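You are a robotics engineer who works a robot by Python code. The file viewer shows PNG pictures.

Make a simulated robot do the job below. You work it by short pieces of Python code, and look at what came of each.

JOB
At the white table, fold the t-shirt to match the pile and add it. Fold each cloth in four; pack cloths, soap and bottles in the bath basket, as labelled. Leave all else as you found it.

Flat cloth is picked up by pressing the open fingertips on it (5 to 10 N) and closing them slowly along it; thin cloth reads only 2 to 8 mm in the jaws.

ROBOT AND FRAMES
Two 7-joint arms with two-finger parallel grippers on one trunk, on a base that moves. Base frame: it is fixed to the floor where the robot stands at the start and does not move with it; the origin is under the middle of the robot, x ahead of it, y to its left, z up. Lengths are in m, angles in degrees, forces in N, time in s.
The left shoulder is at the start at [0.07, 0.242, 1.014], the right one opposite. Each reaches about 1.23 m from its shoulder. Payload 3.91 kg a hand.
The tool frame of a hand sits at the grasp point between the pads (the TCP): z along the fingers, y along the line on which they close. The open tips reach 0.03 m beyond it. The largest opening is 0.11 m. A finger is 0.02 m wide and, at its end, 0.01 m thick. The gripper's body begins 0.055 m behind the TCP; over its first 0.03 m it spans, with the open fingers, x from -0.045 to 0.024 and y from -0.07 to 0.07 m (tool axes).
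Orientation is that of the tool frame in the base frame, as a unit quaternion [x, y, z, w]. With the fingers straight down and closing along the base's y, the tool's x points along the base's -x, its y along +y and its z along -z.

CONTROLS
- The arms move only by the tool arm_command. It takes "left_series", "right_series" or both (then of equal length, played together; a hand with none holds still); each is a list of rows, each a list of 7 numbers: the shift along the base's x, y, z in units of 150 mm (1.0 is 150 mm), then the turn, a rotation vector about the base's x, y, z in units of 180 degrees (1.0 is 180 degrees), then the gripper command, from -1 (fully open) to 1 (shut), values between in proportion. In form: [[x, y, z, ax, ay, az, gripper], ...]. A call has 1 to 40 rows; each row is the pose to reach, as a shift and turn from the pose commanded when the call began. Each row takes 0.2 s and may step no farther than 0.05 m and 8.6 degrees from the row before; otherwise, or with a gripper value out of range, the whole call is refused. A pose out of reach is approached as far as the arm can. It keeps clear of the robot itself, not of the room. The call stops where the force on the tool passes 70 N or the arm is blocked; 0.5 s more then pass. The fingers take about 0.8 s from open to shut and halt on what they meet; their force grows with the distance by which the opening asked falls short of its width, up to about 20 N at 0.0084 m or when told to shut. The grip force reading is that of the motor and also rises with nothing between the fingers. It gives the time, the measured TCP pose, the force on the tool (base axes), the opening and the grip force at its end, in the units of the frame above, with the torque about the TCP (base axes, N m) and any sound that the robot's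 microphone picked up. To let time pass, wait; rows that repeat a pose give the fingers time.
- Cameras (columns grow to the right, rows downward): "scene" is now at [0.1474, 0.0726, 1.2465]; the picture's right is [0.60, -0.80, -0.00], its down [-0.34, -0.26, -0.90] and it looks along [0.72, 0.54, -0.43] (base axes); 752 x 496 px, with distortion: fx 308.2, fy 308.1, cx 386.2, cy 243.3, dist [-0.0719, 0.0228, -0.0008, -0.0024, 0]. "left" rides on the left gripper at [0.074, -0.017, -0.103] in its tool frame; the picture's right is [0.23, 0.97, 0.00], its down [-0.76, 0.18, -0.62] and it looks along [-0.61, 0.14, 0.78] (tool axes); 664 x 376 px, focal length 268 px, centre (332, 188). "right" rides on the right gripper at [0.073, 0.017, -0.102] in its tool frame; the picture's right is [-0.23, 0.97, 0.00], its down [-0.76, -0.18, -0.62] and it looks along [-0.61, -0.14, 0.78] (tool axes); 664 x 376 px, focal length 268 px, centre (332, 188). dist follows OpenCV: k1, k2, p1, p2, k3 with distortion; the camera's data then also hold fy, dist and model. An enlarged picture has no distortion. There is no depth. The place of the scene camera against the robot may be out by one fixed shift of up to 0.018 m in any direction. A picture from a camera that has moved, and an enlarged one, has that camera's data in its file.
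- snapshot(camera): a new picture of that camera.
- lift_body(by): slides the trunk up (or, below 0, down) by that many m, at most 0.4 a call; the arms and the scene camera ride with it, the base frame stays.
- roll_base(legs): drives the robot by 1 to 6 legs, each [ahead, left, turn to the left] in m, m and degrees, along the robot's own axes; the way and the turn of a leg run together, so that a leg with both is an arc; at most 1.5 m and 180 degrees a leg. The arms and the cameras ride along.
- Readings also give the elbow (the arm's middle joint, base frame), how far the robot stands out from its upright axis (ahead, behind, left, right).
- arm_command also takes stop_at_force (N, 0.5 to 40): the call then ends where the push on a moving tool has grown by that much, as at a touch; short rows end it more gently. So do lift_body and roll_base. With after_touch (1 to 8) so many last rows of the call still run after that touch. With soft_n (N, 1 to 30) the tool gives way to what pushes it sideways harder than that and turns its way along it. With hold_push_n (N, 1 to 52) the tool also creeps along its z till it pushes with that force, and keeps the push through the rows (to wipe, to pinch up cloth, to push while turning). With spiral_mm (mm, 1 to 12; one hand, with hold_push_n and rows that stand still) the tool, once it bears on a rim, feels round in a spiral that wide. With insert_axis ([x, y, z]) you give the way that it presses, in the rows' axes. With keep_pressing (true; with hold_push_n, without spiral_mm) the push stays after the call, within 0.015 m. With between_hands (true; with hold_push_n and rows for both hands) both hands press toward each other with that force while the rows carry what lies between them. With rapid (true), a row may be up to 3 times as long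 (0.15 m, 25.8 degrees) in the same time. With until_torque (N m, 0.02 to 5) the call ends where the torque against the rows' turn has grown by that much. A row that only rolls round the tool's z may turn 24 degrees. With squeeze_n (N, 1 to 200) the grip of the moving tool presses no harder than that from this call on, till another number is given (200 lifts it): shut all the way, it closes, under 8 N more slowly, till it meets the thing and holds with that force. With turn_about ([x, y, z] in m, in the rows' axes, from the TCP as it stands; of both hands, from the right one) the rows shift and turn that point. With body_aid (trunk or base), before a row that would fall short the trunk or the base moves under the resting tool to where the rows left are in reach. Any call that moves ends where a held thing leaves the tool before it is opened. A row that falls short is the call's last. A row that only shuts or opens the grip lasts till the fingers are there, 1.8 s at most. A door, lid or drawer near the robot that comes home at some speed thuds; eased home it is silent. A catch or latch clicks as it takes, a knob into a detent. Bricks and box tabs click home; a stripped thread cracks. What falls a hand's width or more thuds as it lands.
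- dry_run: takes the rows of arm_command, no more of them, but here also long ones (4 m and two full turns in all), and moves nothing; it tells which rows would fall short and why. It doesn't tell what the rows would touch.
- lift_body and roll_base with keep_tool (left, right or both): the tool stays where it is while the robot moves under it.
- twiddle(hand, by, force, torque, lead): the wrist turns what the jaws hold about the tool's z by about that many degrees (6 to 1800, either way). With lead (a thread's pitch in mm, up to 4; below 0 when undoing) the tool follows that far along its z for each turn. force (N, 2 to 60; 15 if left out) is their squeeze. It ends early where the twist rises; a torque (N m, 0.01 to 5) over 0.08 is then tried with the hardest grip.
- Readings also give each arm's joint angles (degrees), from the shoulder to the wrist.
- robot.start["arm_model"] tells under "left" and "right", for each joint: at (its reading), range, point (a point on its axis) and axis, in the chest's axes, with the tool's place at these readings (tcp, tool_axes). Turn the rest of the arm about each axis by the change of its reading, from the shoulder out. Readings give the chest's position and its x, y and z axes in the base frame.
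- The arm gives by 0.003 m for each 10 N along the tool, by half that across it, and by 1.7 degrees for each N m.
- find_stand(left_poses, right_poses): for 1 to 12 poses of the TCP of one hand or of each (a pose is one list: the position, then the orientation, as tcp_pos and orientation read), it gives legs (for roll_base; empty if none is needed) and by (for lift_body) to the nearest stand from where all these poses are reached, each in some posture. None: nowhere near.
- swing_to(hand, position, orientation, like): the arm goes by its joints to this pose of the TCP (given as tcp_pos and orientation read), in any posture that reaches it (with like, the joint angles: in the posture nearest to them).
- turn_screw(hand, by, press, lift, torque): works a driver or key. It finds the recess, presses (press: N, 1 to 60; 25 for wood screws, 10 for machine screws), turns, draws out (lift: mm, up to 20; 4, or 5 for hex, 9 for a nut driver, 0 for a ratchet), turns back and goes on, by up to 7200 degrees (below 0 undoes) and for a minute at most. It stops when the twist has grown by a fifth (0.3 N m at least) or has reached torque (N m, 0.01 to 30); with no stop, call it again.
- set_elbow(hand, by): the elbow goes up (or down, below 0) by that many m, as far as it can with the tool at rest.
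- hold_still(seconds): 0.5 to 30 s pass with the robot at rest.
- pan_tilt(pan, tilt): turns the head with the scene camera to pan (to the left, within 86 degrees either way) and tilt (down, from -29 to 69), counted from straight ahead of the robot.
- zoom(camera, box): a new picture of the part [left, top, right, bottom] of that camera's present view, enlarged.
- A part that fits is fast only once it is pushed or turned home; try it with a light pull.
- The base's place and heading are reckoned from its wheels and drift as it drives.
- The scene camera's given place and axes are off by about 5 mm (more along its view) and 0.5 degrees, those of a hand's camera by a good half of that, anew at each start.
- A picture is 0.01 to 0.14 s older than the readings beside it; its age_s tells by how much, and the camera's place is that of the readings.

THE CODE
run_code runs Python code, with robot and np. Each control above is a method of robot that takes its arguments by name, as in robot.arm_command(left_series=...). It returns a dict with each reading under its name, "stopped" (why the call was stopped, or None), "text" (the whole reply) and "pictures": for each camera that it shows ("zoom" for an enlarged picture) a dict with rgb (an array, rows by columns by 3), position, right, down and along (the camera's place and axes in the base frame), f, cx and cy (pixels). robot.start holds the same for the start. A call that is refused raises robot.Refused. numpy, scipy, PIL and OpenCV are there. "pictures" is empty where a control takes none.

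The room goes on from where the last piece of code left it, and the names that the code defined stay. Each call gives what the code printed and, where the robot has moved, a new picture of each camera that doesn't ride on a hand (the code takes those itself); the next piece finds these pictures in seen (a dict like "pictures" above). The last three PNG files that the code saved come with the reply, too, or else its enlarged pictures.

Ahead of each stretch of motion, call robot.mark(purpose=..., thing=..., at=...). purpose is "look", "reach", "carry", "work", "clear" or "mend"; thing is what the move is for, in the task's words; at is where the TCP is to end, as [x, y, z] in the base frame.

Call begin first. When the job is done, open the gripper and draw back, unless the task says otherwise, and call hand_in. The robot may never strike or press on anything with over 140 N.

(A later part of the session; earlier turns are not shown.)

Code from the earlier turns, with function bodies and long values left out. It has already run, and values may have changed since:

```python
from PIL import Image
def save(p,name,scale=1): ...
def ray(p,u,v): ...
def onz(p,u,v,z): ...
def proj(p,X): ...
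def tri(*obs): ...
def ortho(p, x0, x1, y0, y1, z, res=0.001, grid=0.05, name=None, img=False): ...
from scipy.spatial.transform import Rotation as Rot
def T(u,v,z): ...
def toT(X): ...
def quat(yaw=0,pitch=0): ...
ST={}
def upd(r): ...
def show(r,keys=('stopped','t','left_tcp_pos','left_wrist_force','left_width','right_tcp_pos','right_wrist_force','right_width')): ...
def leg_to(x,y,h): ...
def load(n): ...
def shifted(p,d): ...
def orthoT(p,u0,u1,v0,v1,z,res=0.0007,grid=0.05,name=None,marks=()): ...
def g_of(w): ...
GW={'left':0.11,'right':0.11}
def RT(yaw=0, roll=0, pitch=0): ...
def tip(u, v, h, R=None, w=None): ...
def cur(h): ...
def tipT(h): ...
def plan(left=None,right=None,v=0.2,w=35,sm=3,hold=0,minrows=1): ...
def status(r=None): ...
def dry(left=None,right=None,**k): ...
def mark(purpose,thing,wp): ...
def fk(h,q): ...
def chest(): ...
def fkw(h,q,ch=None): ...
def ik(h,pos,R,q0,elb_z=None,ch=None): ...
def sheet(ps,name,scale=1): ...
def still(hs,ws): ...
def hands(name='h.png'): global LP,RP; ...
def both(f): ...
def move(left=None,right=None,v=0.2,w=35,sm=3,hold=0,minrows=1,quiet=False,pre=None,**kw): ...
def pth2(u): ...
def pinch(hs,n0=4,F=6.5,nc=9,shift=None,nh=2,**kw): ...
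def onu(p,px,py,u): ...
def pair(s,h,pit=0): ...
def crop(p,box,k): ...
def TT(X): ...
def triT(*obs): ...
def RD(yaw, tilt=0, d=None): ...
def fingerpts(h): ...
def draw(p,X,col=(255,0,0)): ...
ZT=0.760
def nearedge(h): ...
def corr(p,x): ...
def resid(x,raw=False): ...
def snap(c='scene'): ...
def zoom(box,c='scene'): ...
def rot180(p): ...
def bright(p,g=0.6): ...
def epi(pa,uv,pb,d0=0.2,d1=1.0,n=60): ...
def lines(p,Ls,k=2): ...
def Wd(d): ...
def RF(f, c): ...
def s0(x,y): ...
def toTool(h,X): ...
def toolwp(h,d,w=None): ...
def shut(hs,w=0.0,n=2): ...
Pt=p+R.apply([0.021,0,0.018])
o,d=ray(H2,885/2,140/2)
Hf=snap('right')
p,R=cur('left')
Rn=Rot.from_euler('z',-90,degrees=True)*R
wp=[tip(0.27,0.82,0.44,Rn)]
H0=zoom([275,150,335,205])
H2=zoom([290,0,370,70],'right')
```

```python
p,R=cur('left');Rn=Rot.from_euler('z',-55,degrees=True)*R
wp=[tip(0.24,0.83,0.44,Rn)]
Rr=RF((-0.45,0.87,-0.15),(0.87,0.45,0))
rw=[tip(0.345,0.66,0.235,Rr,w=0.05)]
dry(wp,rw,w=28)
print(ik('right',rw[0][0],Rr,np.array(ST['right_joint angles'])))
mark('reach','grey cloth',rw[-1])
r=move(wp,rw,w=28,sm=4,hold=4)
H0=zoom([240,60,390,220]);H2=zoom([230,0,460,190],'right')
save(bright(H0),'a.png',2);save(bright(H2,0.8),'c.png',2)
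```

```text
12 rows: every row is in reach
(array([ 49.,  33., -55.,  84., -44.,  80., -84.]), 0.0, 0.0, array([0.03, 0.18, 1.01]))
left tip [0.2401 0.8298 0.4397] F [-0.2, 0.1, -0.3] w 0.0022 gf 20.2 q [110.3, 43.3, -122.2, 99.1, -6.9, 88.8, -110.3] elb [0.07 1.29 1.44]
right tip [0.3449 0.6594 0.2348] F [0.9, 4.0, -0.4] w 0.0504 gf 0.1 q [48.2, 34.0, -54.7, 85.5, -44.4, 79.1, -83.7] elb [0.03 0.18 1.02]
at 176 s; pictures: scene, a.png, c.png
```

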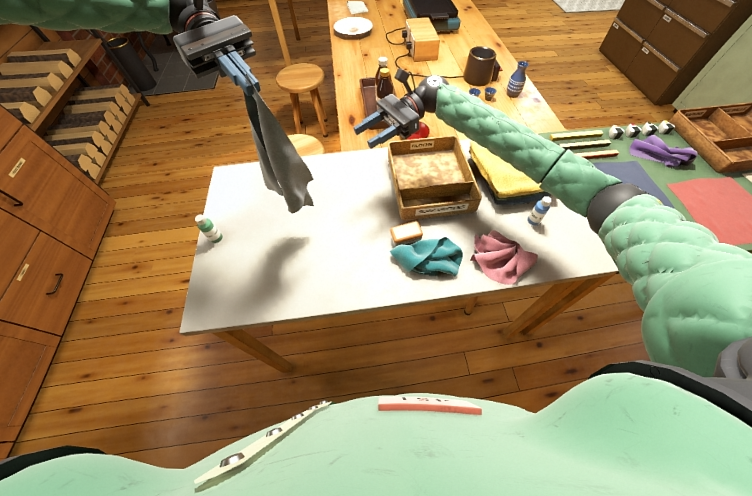

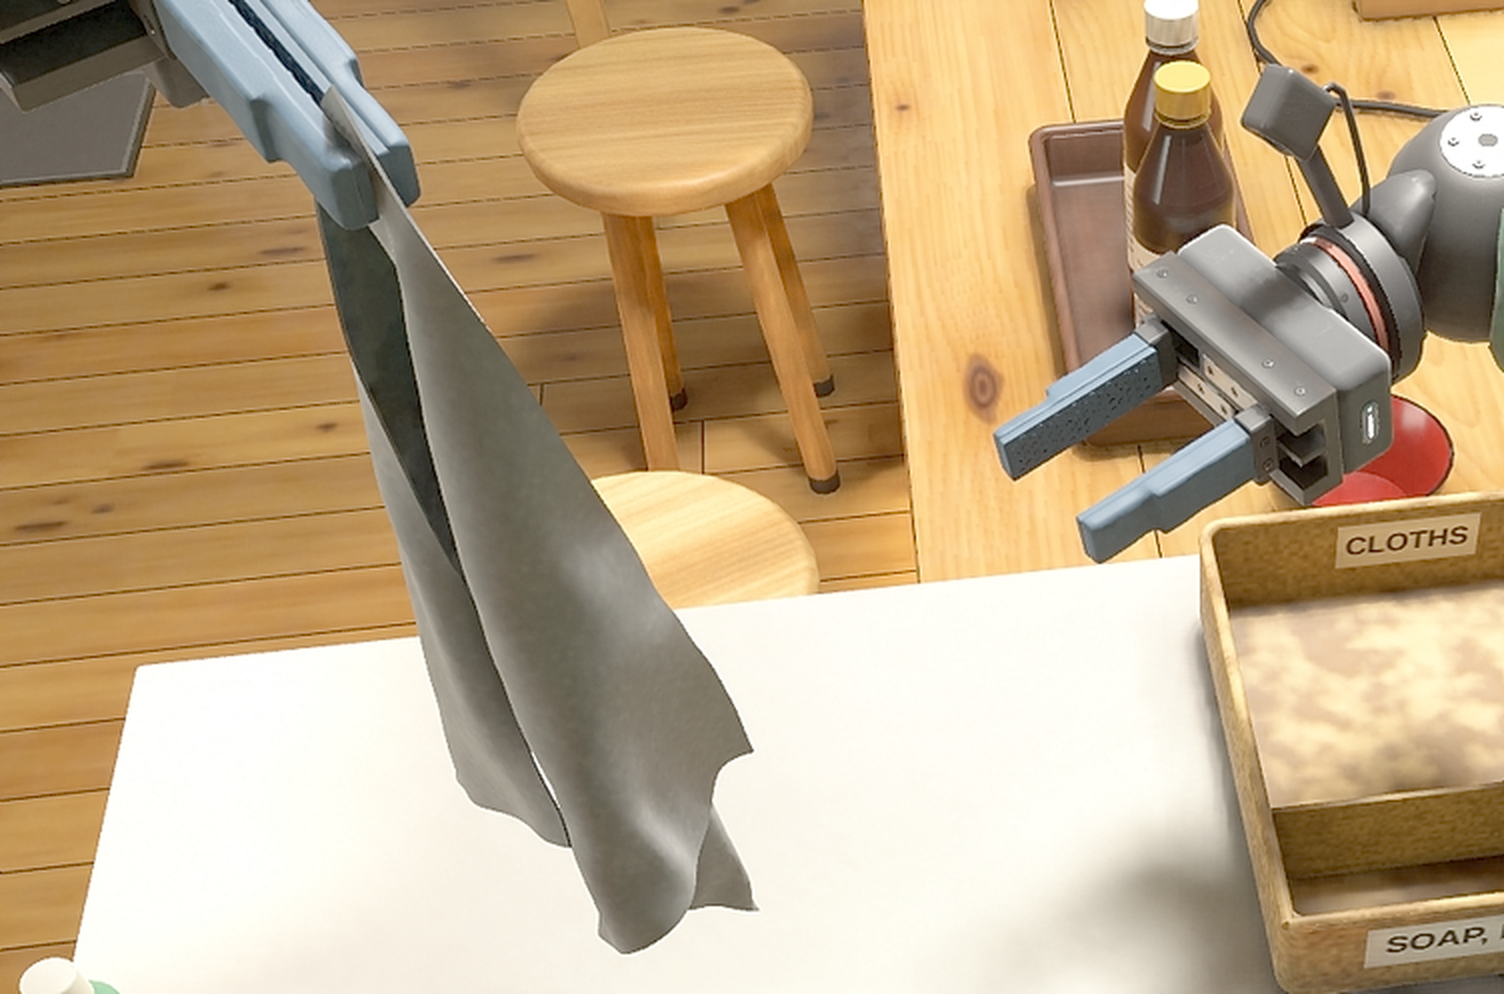

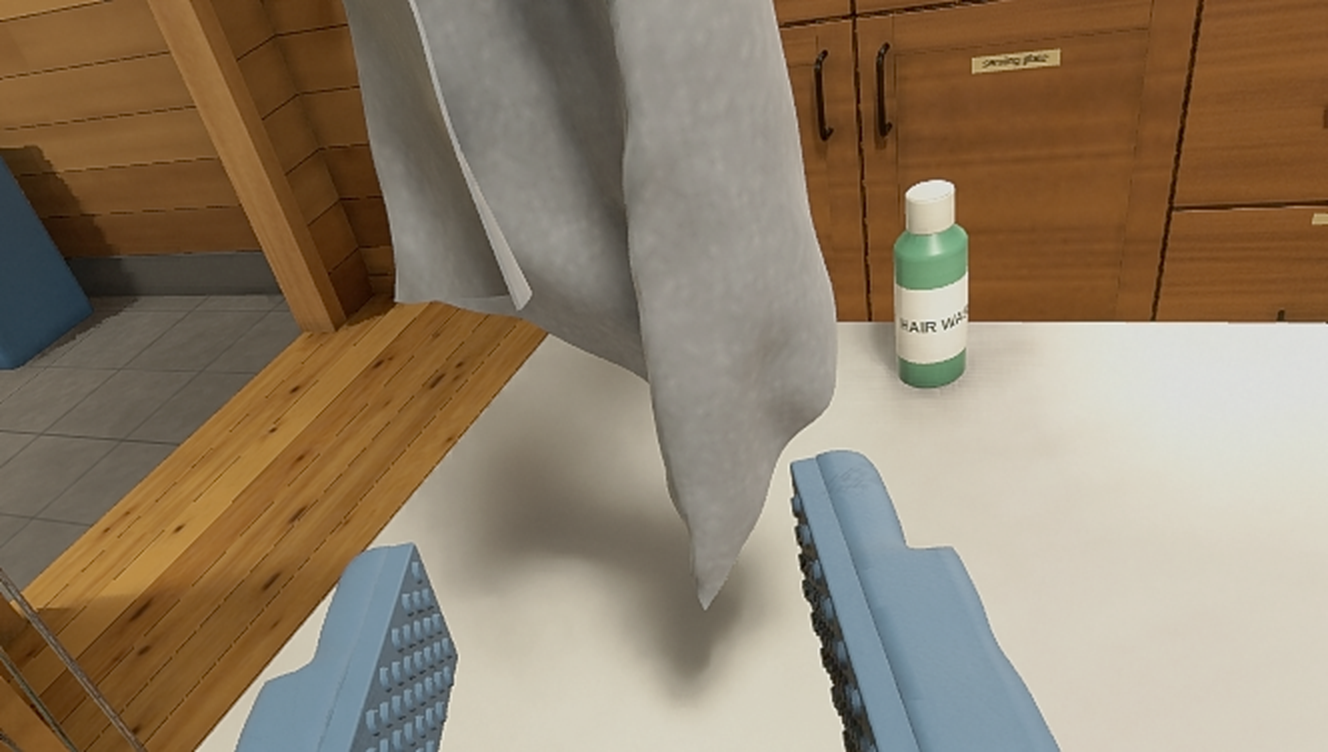

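```python
Xq,e=tri((H0,753/2,750/2),(H2,520/2,310/2));print(TT(Xq),e,toTool('right',Xq))
pts=[(735,708),(712,665),(670,610),(722,768),(712,805)]
Image.fromarray(lines(bright(H2,0.8),[epi(H0,(a_/2,b_/2),H0,0.6,0.85) for a_,b_ in pts])).save('a.png')
```

```text
[0.2535 0.7806 0.2098] [0.0004, 0.0004] [-0.0019 -0.0256  0.1517]
at 176 s; pictures: a.png
```

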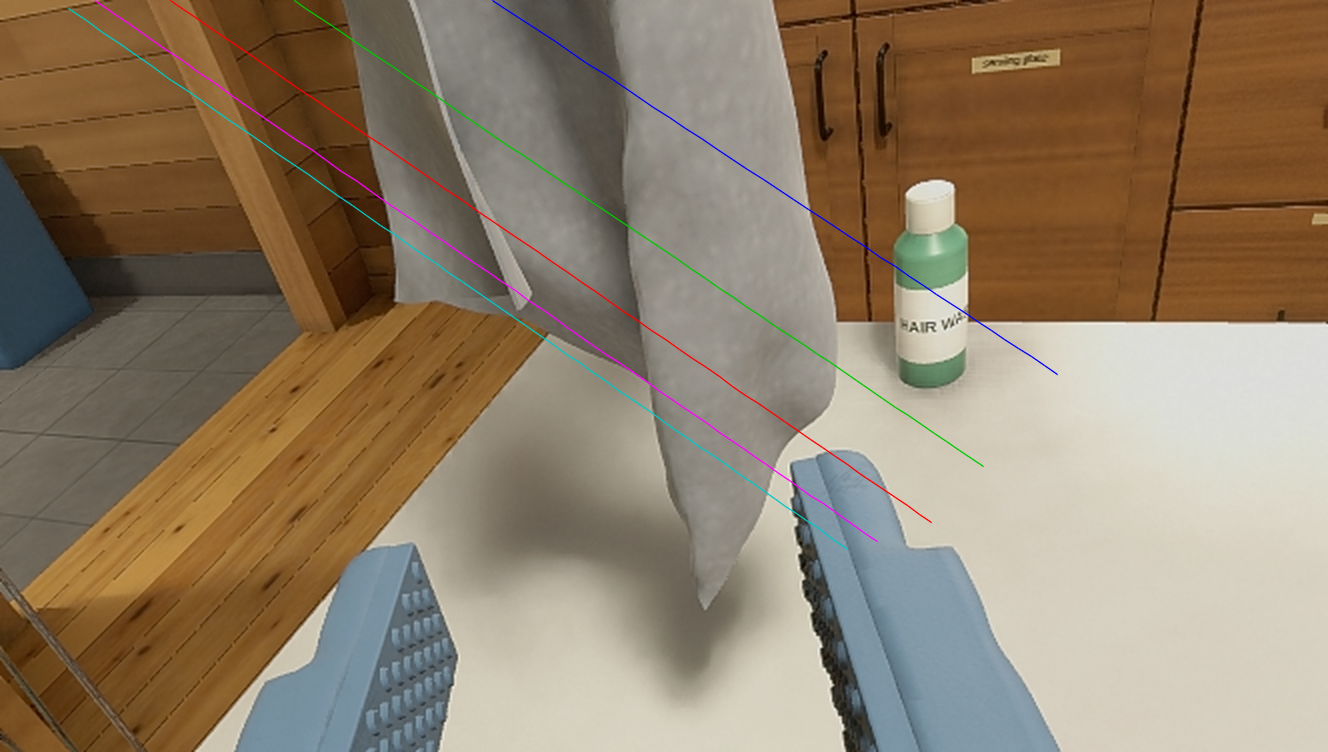

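```python
for a_,b_ in [((735,708),(480,212)),((712,665),(440,98)),((722,768),(531,297)),((712,805),(475,288))]:
    X,e=tri((H0,a_[0]/2,a_[1]/2),(H2,b_[0]/2,b_[1]/2));print(TT(X),toTool('right',X),e)
```

```text
[0.2503 0.7816 0.2346] [ 0.023  -0.028   0.1502] [0.0001, 0.0001]
[0.2472 0.7843 0.2592] [ 0.0479 -0.0297  0.1502] [0.0001, 0.0001]
[0.2492 0.793  0.2067] [-0.0029 -0.0238  0.165 ] [0.0005, 0.0005]
[0.2297 0.7962 0.208 ] [ 1.000e-04 -3.960e-02  1.764e-01] [0.0003, 0.0003]
at 176 s; pictures: none, as the robot has not moved
```

```python
w1=toolwp('right',[0.012,-0.029,0.12],0.044);w2=toolwp('right',[0.012,-0.029,0.178],0.044)
mark('reach','grey cloth',w2)
r=move(None,[w1,w2],v=[0.12,0.06])
b1=zoom([230,40,460,200],'right')
r=shut(['right'])
H0=zoom([240,60,390,220]);b2=zoom([230,40,460,200],'right');sheet([bright(b1,.8),bright(b2,.8)],'b.png');save(bright(H0),'a.png',1.5)
```

```text
left tip [0.2402 0.8303 0.4397] F [-0.2, -0.1, -0.3] w 0.0022 gf 20.2 q [110.3, 43.3, -122.2, 99.1, -6.9, 88.8, -110.3] elb [0.07 1.29 1.44]
right tip [0.238  0.8039 0.2193] F [1.1, 3.8, -0.2] w 0.0443 gf 0.2 q [44.6, 29.2, -60.1, 98.0, -52.0, 63.9, -77.0] elb [0.02 0.22 0.98]
left tip [0.2401 0.8304 0.4397] F [-0.3, 0.0, -0.5] w 0.0022 gf 19.4 q [110.3, 43.3, -122.2, 99.1, -6.9, 88.9, -110.3] elb [0.07 1.29 1.44]
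right tip [0.238  0.8042 0.2191] F [1.3, 4.2, -0.4] w 0.0022 gf 19.6 q [44.6, 29.2, -60.2, 98.0, -52.0, 63.9, -76.8] elb [0.02 0.22 0.98]
at 181 s; pictures: scene, b.png, a.png
```

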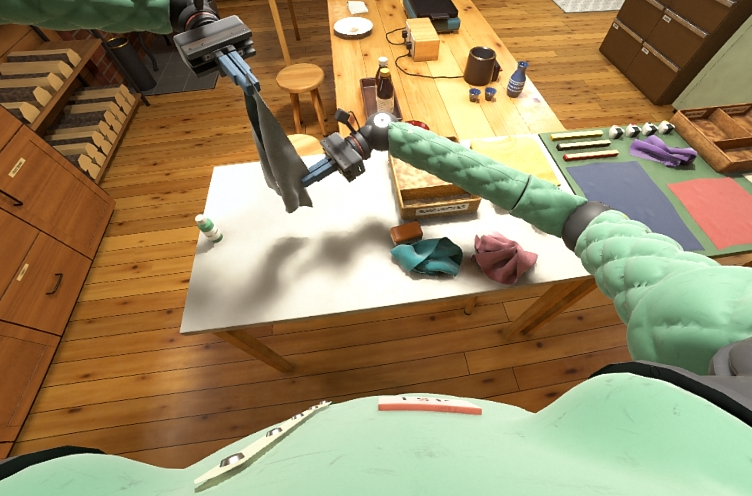

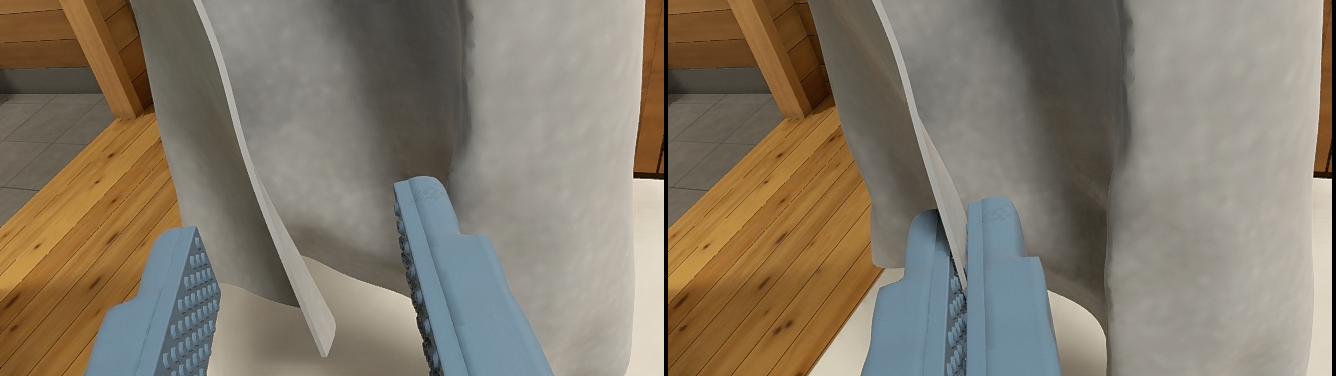

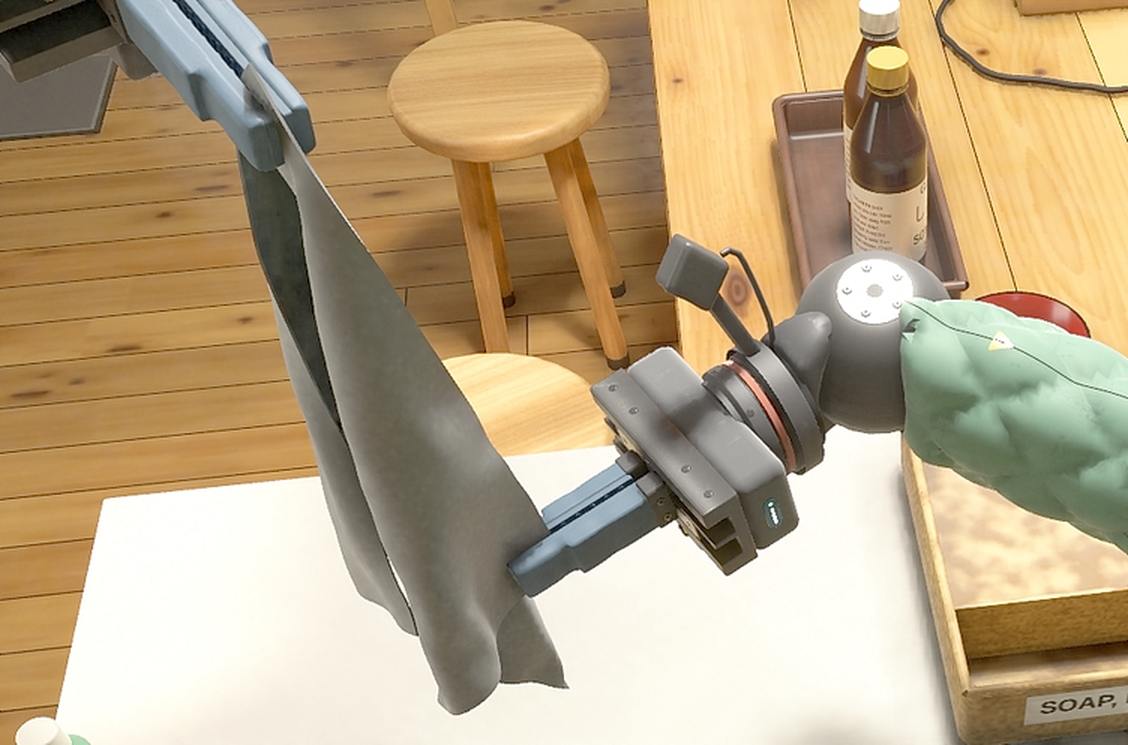

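```python
def edgewp(u,v,h,R,dep,w=None):
    # waypoint by the point 'dep' behind the fingertips
    return (T(u,v,ZT+h)+(dep-0.03)*R.apply([0,0,1]),R,w)
RLh=lambda a: RT(yaw=90,roll=-a)
Lw=[edgewp(0.39,0.928,0.30,RLh(84),0.0)]
Rw=[edgewp(0.39,0.712,0.30,RT(yaw=-90,roll=0),0.027)]
dry(Lw,Rw,w=28)
dry(Lw+[edgewp(0.25,0.928,0.15,RLh(80),0),edgewp(0.11,0.928,0.018,RLh(55),0)],Rw+[edgewp(0.25,0.712,0.15,RT(yaw=-90),0.027),edgewp(0.12,0.712,0.032,RT(yaw=-90),0.027)],w=28)
mark('work','grey cloth',Rw[-1])
r=move(Lw,Rw,w=28,sm=4,hold=2)
H0=zoom([200,60,400,220]);save(bright(H0),'a.png',1.5)
```

```text
18 rows: every row is in reach
27 rows: every row is in reach
left tip [0.3899 0.9267 0.3002] F [-0.4, -0.1, -0.3] w 0.0022 gf 19.3 q [94.3, 57.0, -119.9, 93.3, 12.5, 55.1, -118.6] elb [-0.01  1.37  1.32]
right tip [0.3901 0.7118 0.273 ] F [-0.5, 1.6, 0.5] w 0.0018 gf 20.1 q [86.2, 25.5, -90.0, 95.4, -94.2, 88.1, -20.6] elb [0.17 0.25 1.28]
at 187 s; pictures: scene, a.png
```

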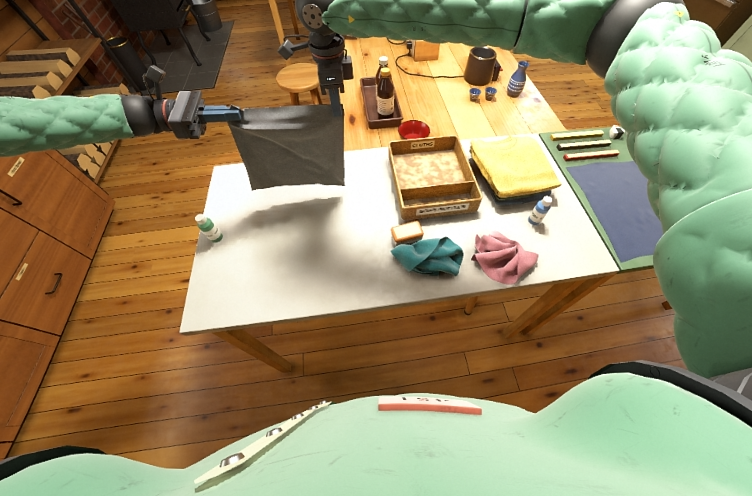

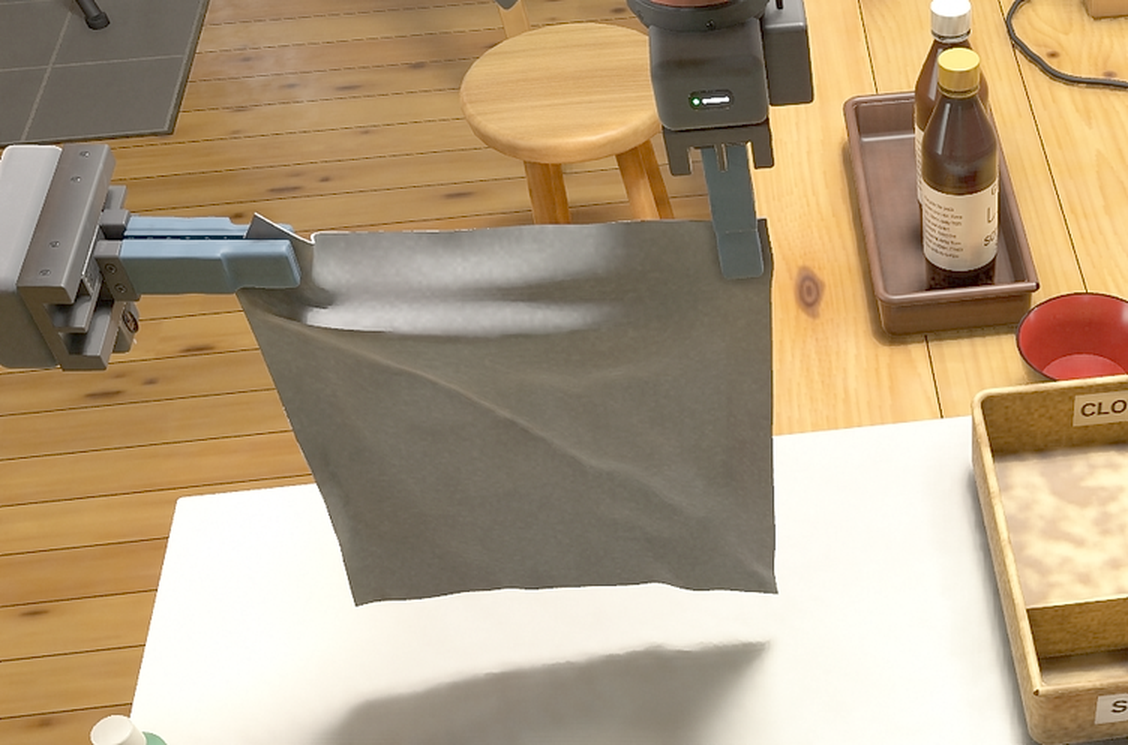

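```python
print(onu(H0,355/1.5,605/1.5,0.39),onu(H0,777/1.5,594/1.5,0.39))
RV=RT(yaw=-90)
Lw=[edgewp(0.385,0.926,0.255,RLh(84),0),edgewp(0.34,0.926,0.228,RLh(84),0),edgewp(0.215,0.926,0.115,RLh(80),0),edgewp(0.135,0.926,0.04,RLh(62),0),edgewp(0.108,0.926,0.017,RLh(52),0)]
Rw=[edgewp(0.385,0.713,0.255,RV,0.027),edgewp(0.34,0.713,0.228,RV,0.027),edgewp(0.215,0.713,0.115,RV,0.027),edgewp(0.138,0.713,0.045,RT(yaw=-90,pitch=12),0.027),edgewp(0.112,0.713,0.031,RT(yaw=-90,pitch=22),0.027)]
dry(Lw,Rw,v=0.1,w=25)
mark('work','grey cloth',Rw[-1])
r=move(Lw,Rw,v=[0.1,0.1,0.1,0.08,0.05],w=25)
H0=zoom([220,170,400,320]);save(bright(H0,0.8),'a.png',1.5);hands()
```

```text
[0.39  0.99  0.059] [0.39  0.725 0.027]
23 rows: every row is in reach
left tip [0.1077 0.9259 0.0175] F [0.7, -2.3, 0.4] w 0.0022 gf 20.2 q [83.9, 64.9, -133.8, 117.4, -31.0, 18.9, -106.1] elb [-0.08  1.42  1.26]
right tip [0.1219 0.7134 0.0072] F [-1.6, 3.7, 0.2] w 0.0018 gf 19.7 q [66.6, 27.5, -110.1, 123.5, -146.8, 83.6, 17.3] elb [0.12 0.23 1.1 ]
at 194 s; pictures: scene, a.png, h.png
```

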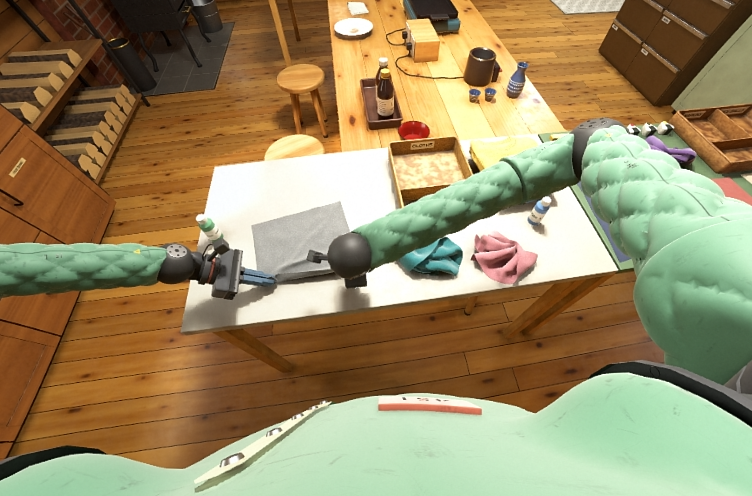

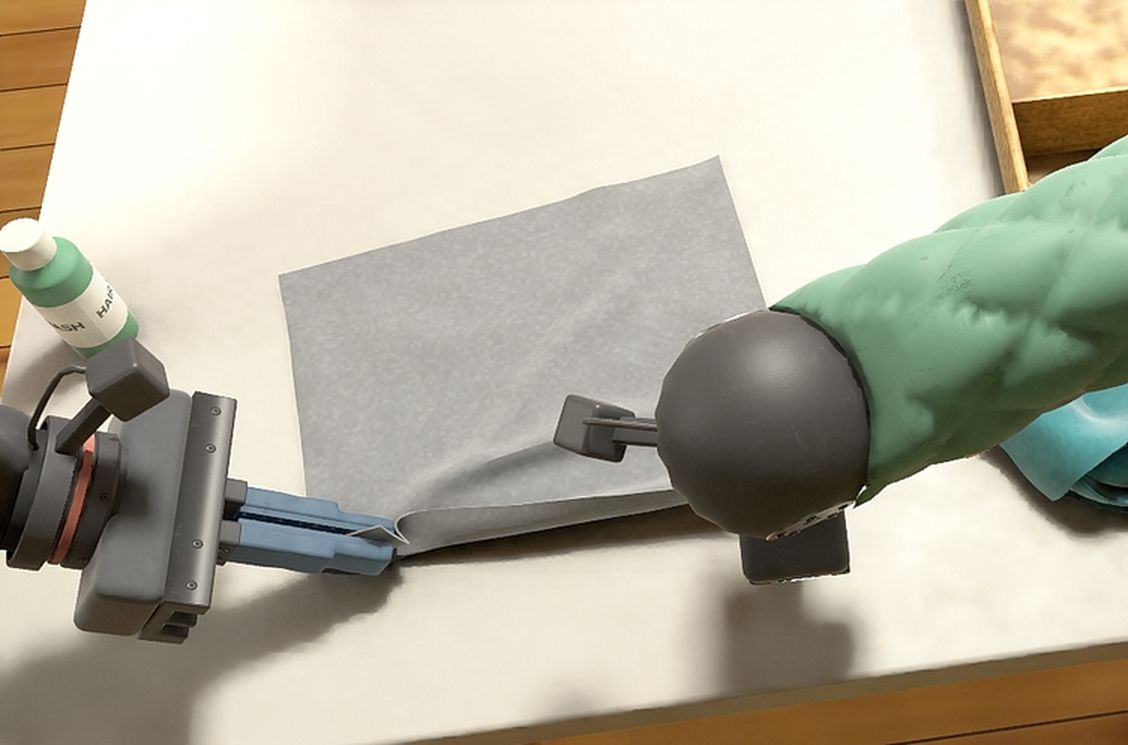

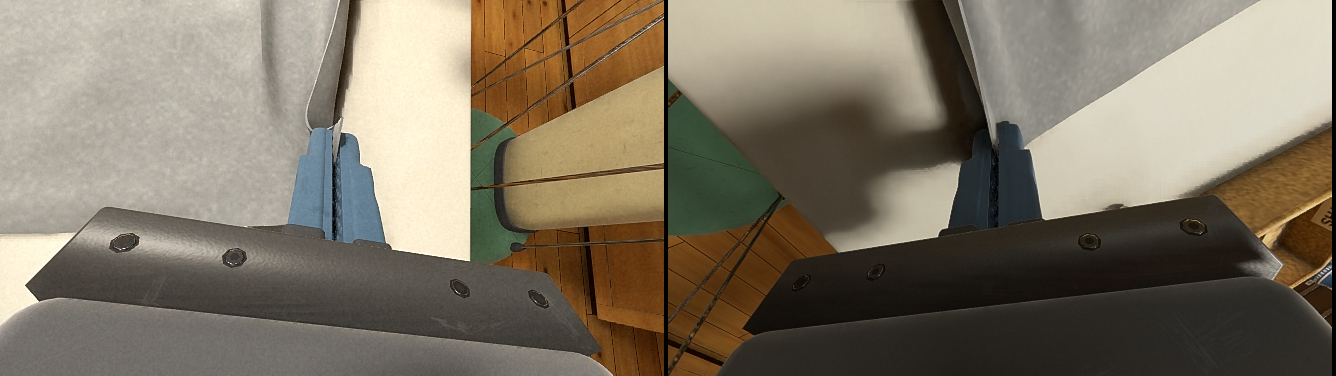

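```python
mark('clear','grey cloth',tip(0.12,0.98,0.09))
r=move([tip(0.098,0.96,0.05,RLh(50),w=0.03),tip(0.13,0.985,0.09,RLh(30),w=0.04)],None,v=0.08,pre=0.02)
H0=zoom([220,170,400,320]);save(bright(H0,0.8),'a.png',1.5)
```

```text
left tip [0.1301 0.9855 0.0895] F [-0.4, 0.1, -0.3] w 0.0389 gf 0.0 q [94.9, 71.3, -130.2, 125.1, -86.4, 37.0, -47.6] elb [-0.13  1.44  1.3 ]
right tip [0.1215 0.7132 0.0066] F [-1.3, 1.2, 0.1] w 0.0018 gf 19.9 q [66.7, 27.4, -110.1, 123.5, -146.7, 83.7, 17.3] elb [0.12 0.23 1.1 ]
at 196 s; pictures: scene, a.png
```

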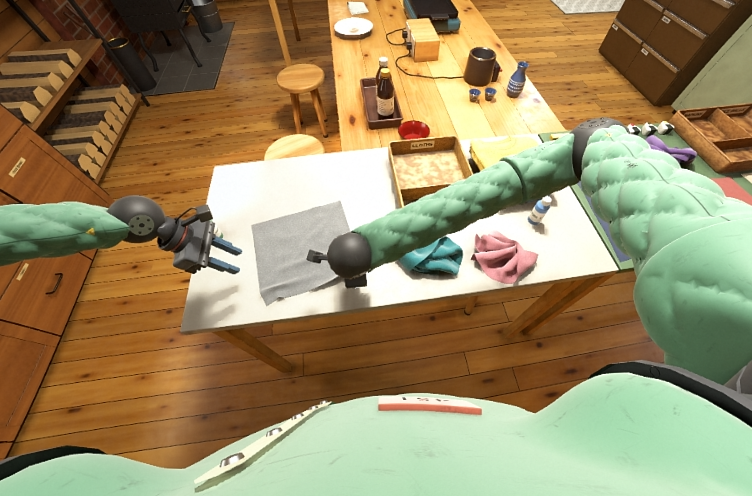

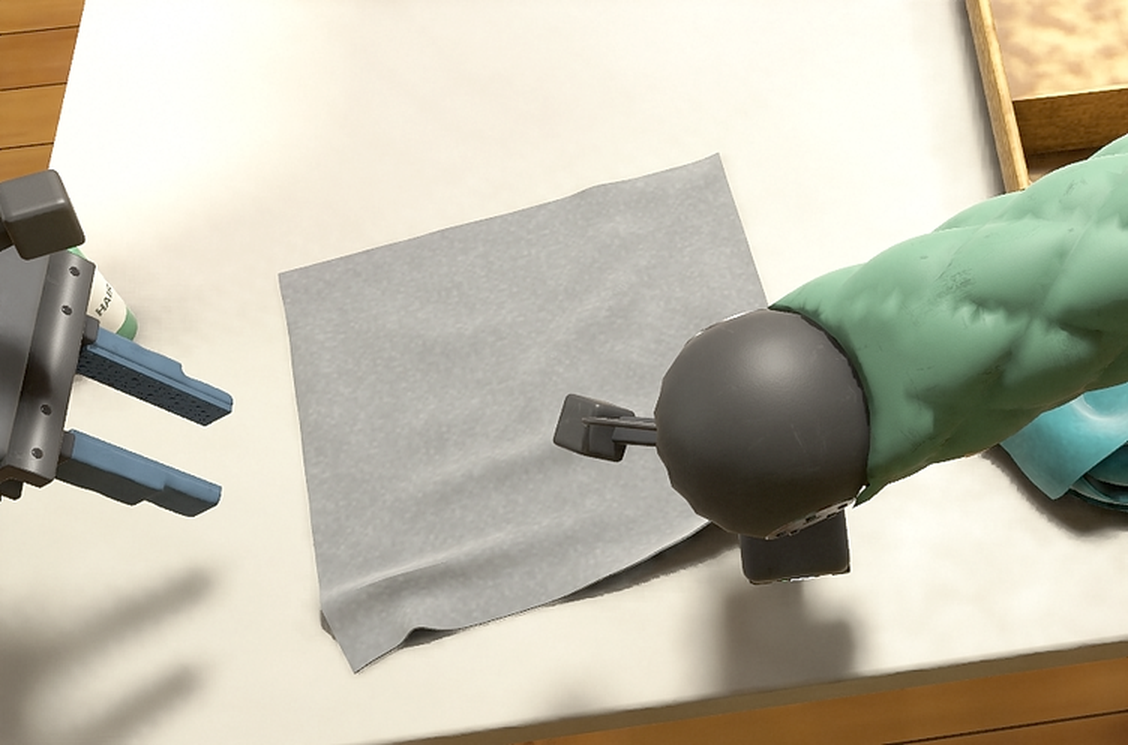

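```python
cs={n:TT(onz(H0,a_/1.5,b_/1.5,ZT+0.002))[:2] for n,(a_,b_) in dict(FL=(278,273),FR=(719,153),NL=(356,673),Lm=(321,610),Rm=(768,308)).items()}
for k_,v_ in cs.items(): print(k_,v_)
print(np.linalg.norm(cs['FL']-cs['FR']),np.linalg.norm(cs['FL']-cs['NL']))
orthoT(H0,0.02,0.42,0.62,1.04,ZT+0.002,res=0.0005,grid=0.02,name='a.png');
```

```text
FL [0.3055 1.0067]
FR [0.3591 0.7439]
NL [0.0484 0.9442]
Lm [0.0854 0.9644]
Rm [0.2393 0.7226]
0.2682103651986626 0.2645877170240523
at 196 s; pictures: a.png
```

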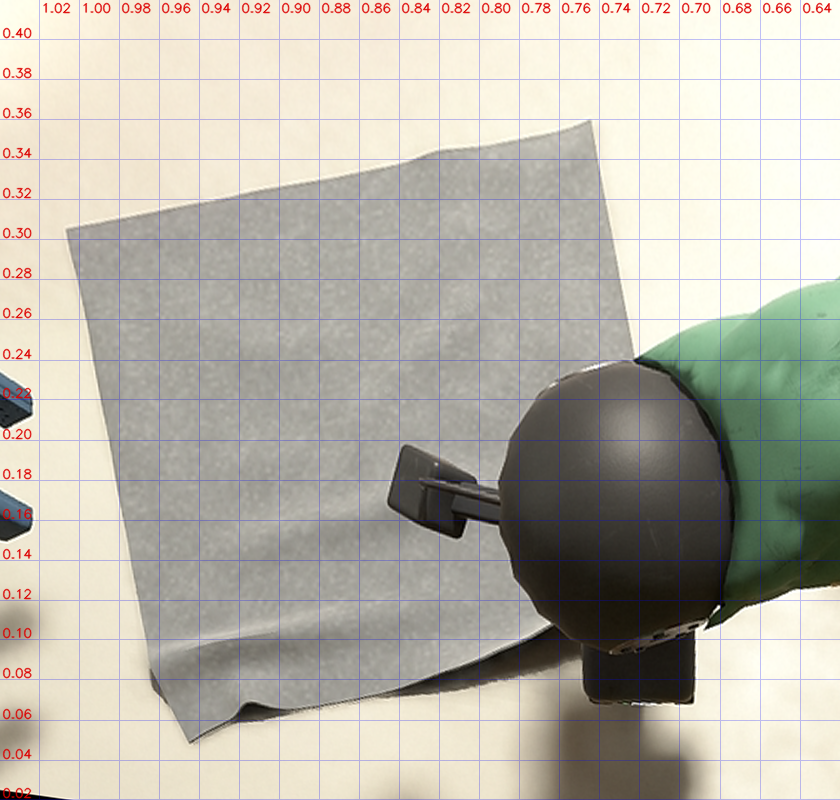

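```python
ang=10.7;av=np.array([np.cos(np.radians(ang)),np.sin(np.radians(ang))]);bv=np.array([-av[1],av[0]]);cc=np.array([0.201,0.8505])
pl=cc+0.114*bv;pr=cc-0.114*bv
RL=RD(90+ang,5,-bv);RR=RD(-90+ang,5,bv)
Lw=[tip(0.14,0.98,0.08,RLh(22)),tip(pl[0],pl[1],0.05,RL,w=0.045),tip(pl[0],pl[1],0.012,RL)]
Rw=[tip(0.10,0.713,0.045,RT(yaw=-90,pitch=18),w=0.03),tip(pr[0],pr[1],0.05,RR,w=0.045),tip(pr[0],pr[1],0.012,RR)]
GW['right']=0.02;dry(Lw,Rw,v=[0.08,0.12,0.08]);GW['right']=0
mark('reach','grey cloth',Rw[-1])
r=move(Lw,Rw,v=[0.08,0.12,0.08],pre={'left':0.04,'right':0.02})
H0=zoom([220,170,400,320]);orthoT(H0,0.02,0.42,0.62,1.04,ZT+0.002,res=0.0005,grid=0.02,name='a.png');hands()
```

```text
13 rows: every row is in reach
left tip [0.1799 0.9618 0.0125] F [0.0, 0.0, 0.1] w 0.045 gf 0.1 q [84.3, 56.2, -122.3, 119.4, -113.0, 55.1, -9.0] elb [-0.01  1.37  1.26]
right tip [0.222  0.7379 0.0118] F [-0.1, 1.6, 0.3] w 0.045 gf 0.1 q [70.9, 26.5, -102.8, 106.2, -112.5, 70.2, -16.4] elb [0.14 0.24 1.14]
at 200 s; pictures: scene, a.png, h.png
```

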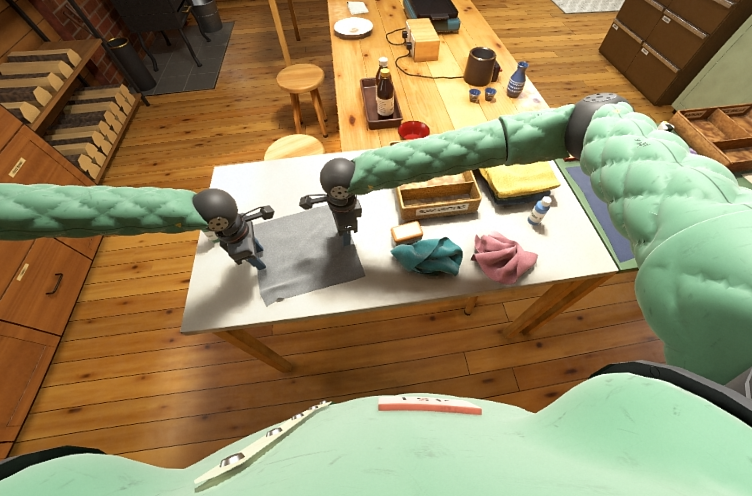

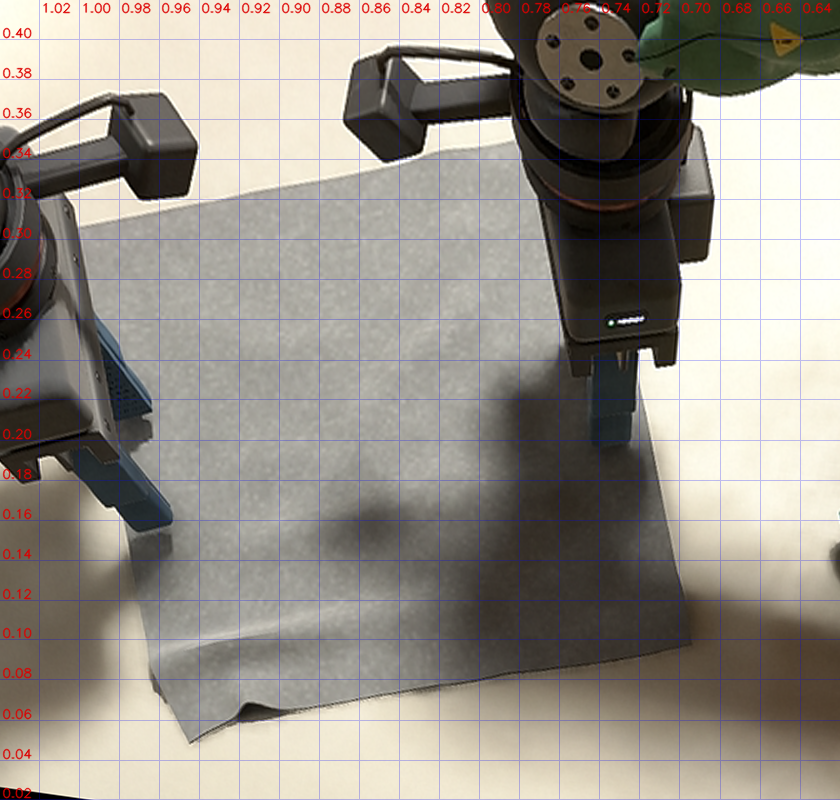

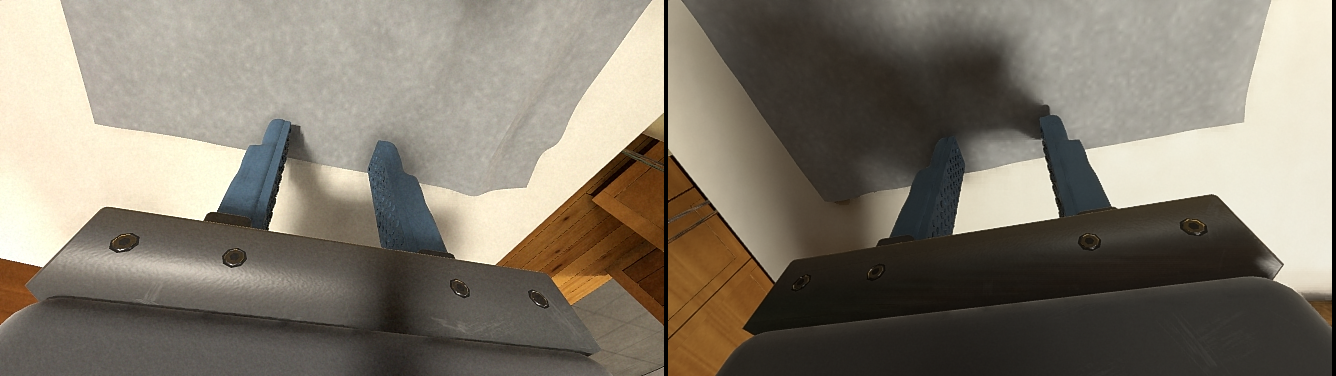

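```python
for h,pic,cs_ in (('left',LP,[(94,124),(527,187)]),('right',RP,[(1245-668,122),(835-668,202)])):
    t=tipT(h)[:2];print(h,[(round(float((TT(onz(pic,*c_,ZT+0.002))[:2]-t)@av),4),round(float((TT(onz(pic,*c_,ZT+0.002))[:2]-t)@bv),4)) for c_ in cs_])
mark('work','grey cloth',tip(pr[0],pr[1],0.002))
r=pinch(['left','right'],n0=4,F=6,nc=8,shift=0.002*Wd((av[0],av[1],0)),nh=1)
hands()
```

```text
left [(0.1333, 0.0193), (-0.136, 0.0045)]
right [(0.1364, -0.0199), (-0.1237, -0.0199)]
left tip [0.1819 0.9608 0.002 ] F [-0.8, -0.8, 6.8] w 0.0025 gf 20.1 q [83.3, 55.5, -122.1, 118.2, -113.2, 54.7, -9.4] elb [-0.    1.37  1.25]
right tip [0.2242 0.7392 0.0022] F [0.0, 1.8, 3.8] w 0.0025 gf 19.5 q [70.2, 26.2, -102.8, 105.0, -112.5, 69.4, -17.2] elb [0.13 0.25 1.13]
at 204 s; pictures: scene, h.png
```

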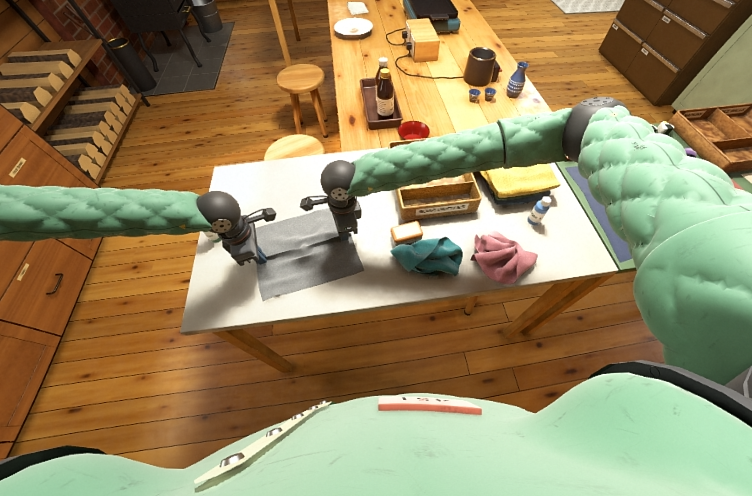

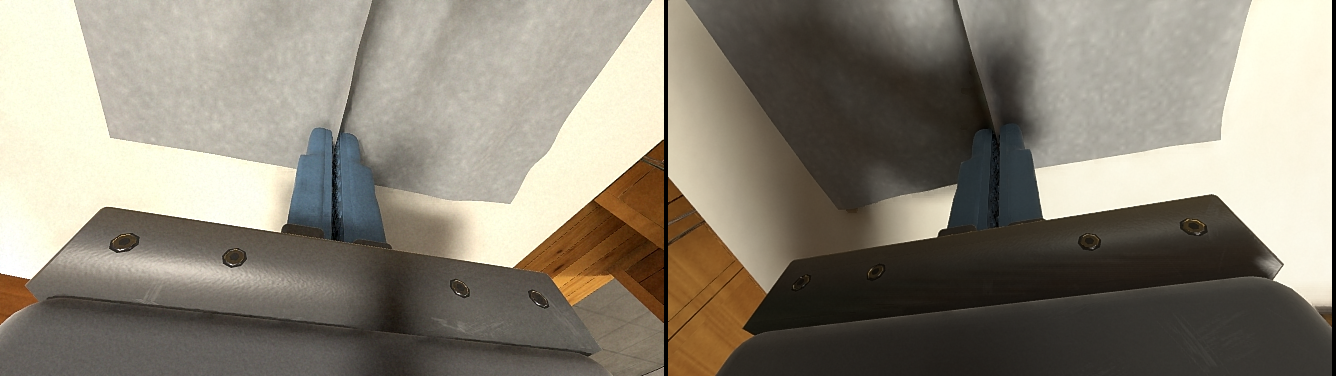

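```python
def duo(u,v,h,half,ang=0,pit=0,tl=5,yl=90,yr=-90):
    a=np.array([np.cos(np.radians(ang)),np.sin(np.radians(ang))]);b=np.array([-a[1],a[0]]);c=np.array([u,v])
    Pp=Rot.from_rotvec(-Wd((b[0],b[1],0))*np.radians(pit))
    l=c+half*b;r_=c-half*b
    return tip(l[0],l[1],h,Pp*RD(yl+ang,tl,-b)),tip(r_[0],r_[1],h,Pp*RD(yr+ang,tl,b))
def run(seq,**k): return move([a for a,b in seq],[b for a,b in seq],**k)
hf=0.1135
mark('work','grey cloth',duo(0.29,0.83,0.006,hf)[1])
r=run([duo(0.202,0.85,0.02,hf,10.7),duo(0.16,0.835,0.125,hf,3),duo(0.155,0.83,0.145,hf,0)],v=[0.05,0.12,0.08],hold=1)
H0=zoom([220,150,400,300]);save(bright(H0,0.8),'a.png',1.5);hands()
```

```text
left tip [0.1553 0.9444 0.1431] F [0.1, -0.1, 0.0] w 0.0025 gf 19.7 q [94.4, 60.1, -119.4, 129.5, -103.9, 64.2, -18.5] elb [-0.03  1.39  1.32]
right tip [0.1551 0.7168 0.1434] F [-0.5, 1.4, 0.8] w 0.0025 gf 19.6 q [76.3, 31.7, -97.8, 122.5, -108.8, 78.8, 2.4] elb [0.13 0.2  1.19]
at 208 s; pictures: scene, a.png, h.png
```

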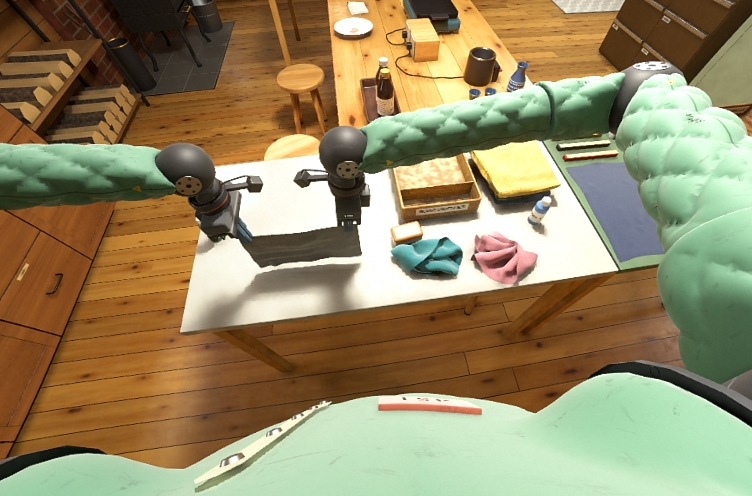

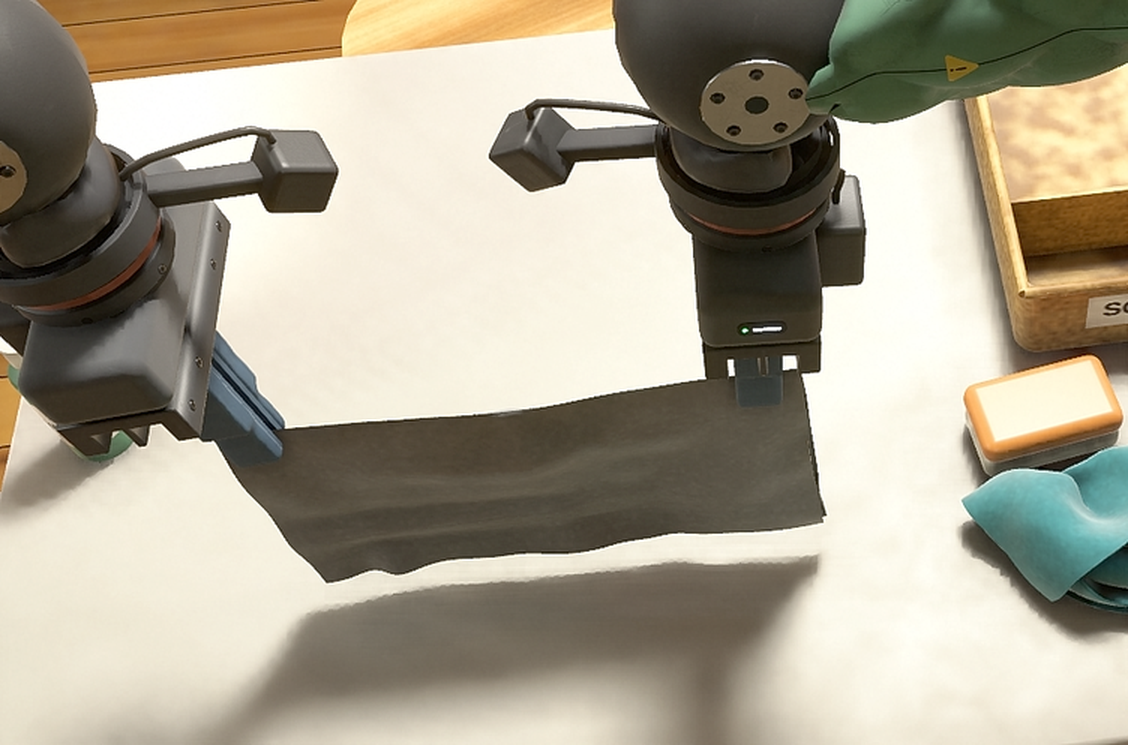

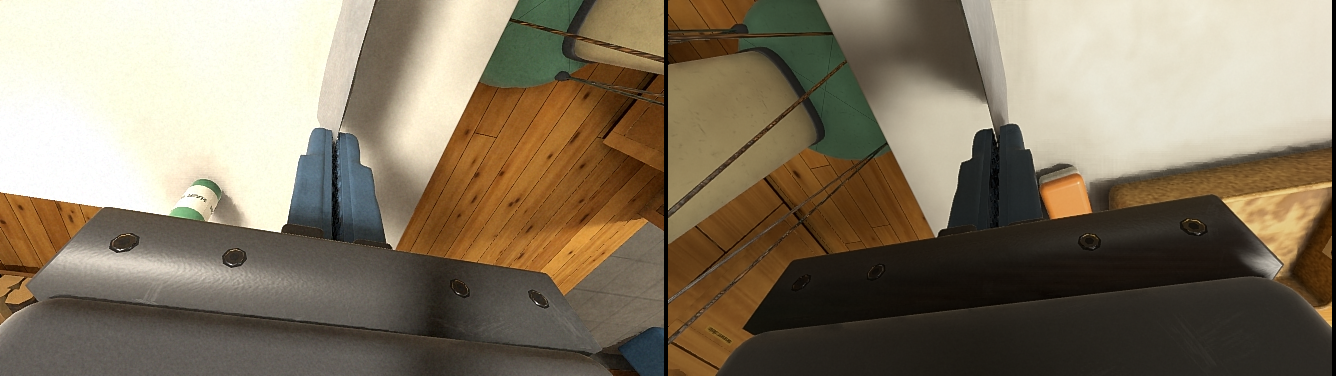

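```python
r=run([duo(0.162,0.83,0.116,hf),duo(0.19,0.83,0.097,hf,0,-4),duo(0.272,0.83,0.02,hf,0,-18),duo(0.293,0.83,0.007,hf,0,-24)],v=[0.08,0.07,0.09,0.04])
H0=zoom([220,170,400,320]);orthoT(H0,0.08,0.38,0.64,1.02,ZT+0.004,res=0.0004,grid=0.02,name='a.png');hands()
```

```text
left tip [0.2929 0.9429 0.0064] F [0.3, 0.0, 0.0] w 0.0025 gf 20.1 q [82.7, 42.2, -116.8, 91.5, -74.3, 70.7, -46.1] elb [0.09 1.28 1.24]
right tip [0.2931 0.7168 0.0067] F [0.1, 1.9, 1.7] w 0.0025 gf 19.3 q [68.3, 22.9, -95.4, 85.0, -85.7, 81.0, -28.7] elb [0.14 0.28 1.12]
at 212 s; pictures: scene, a.png, h.png
```

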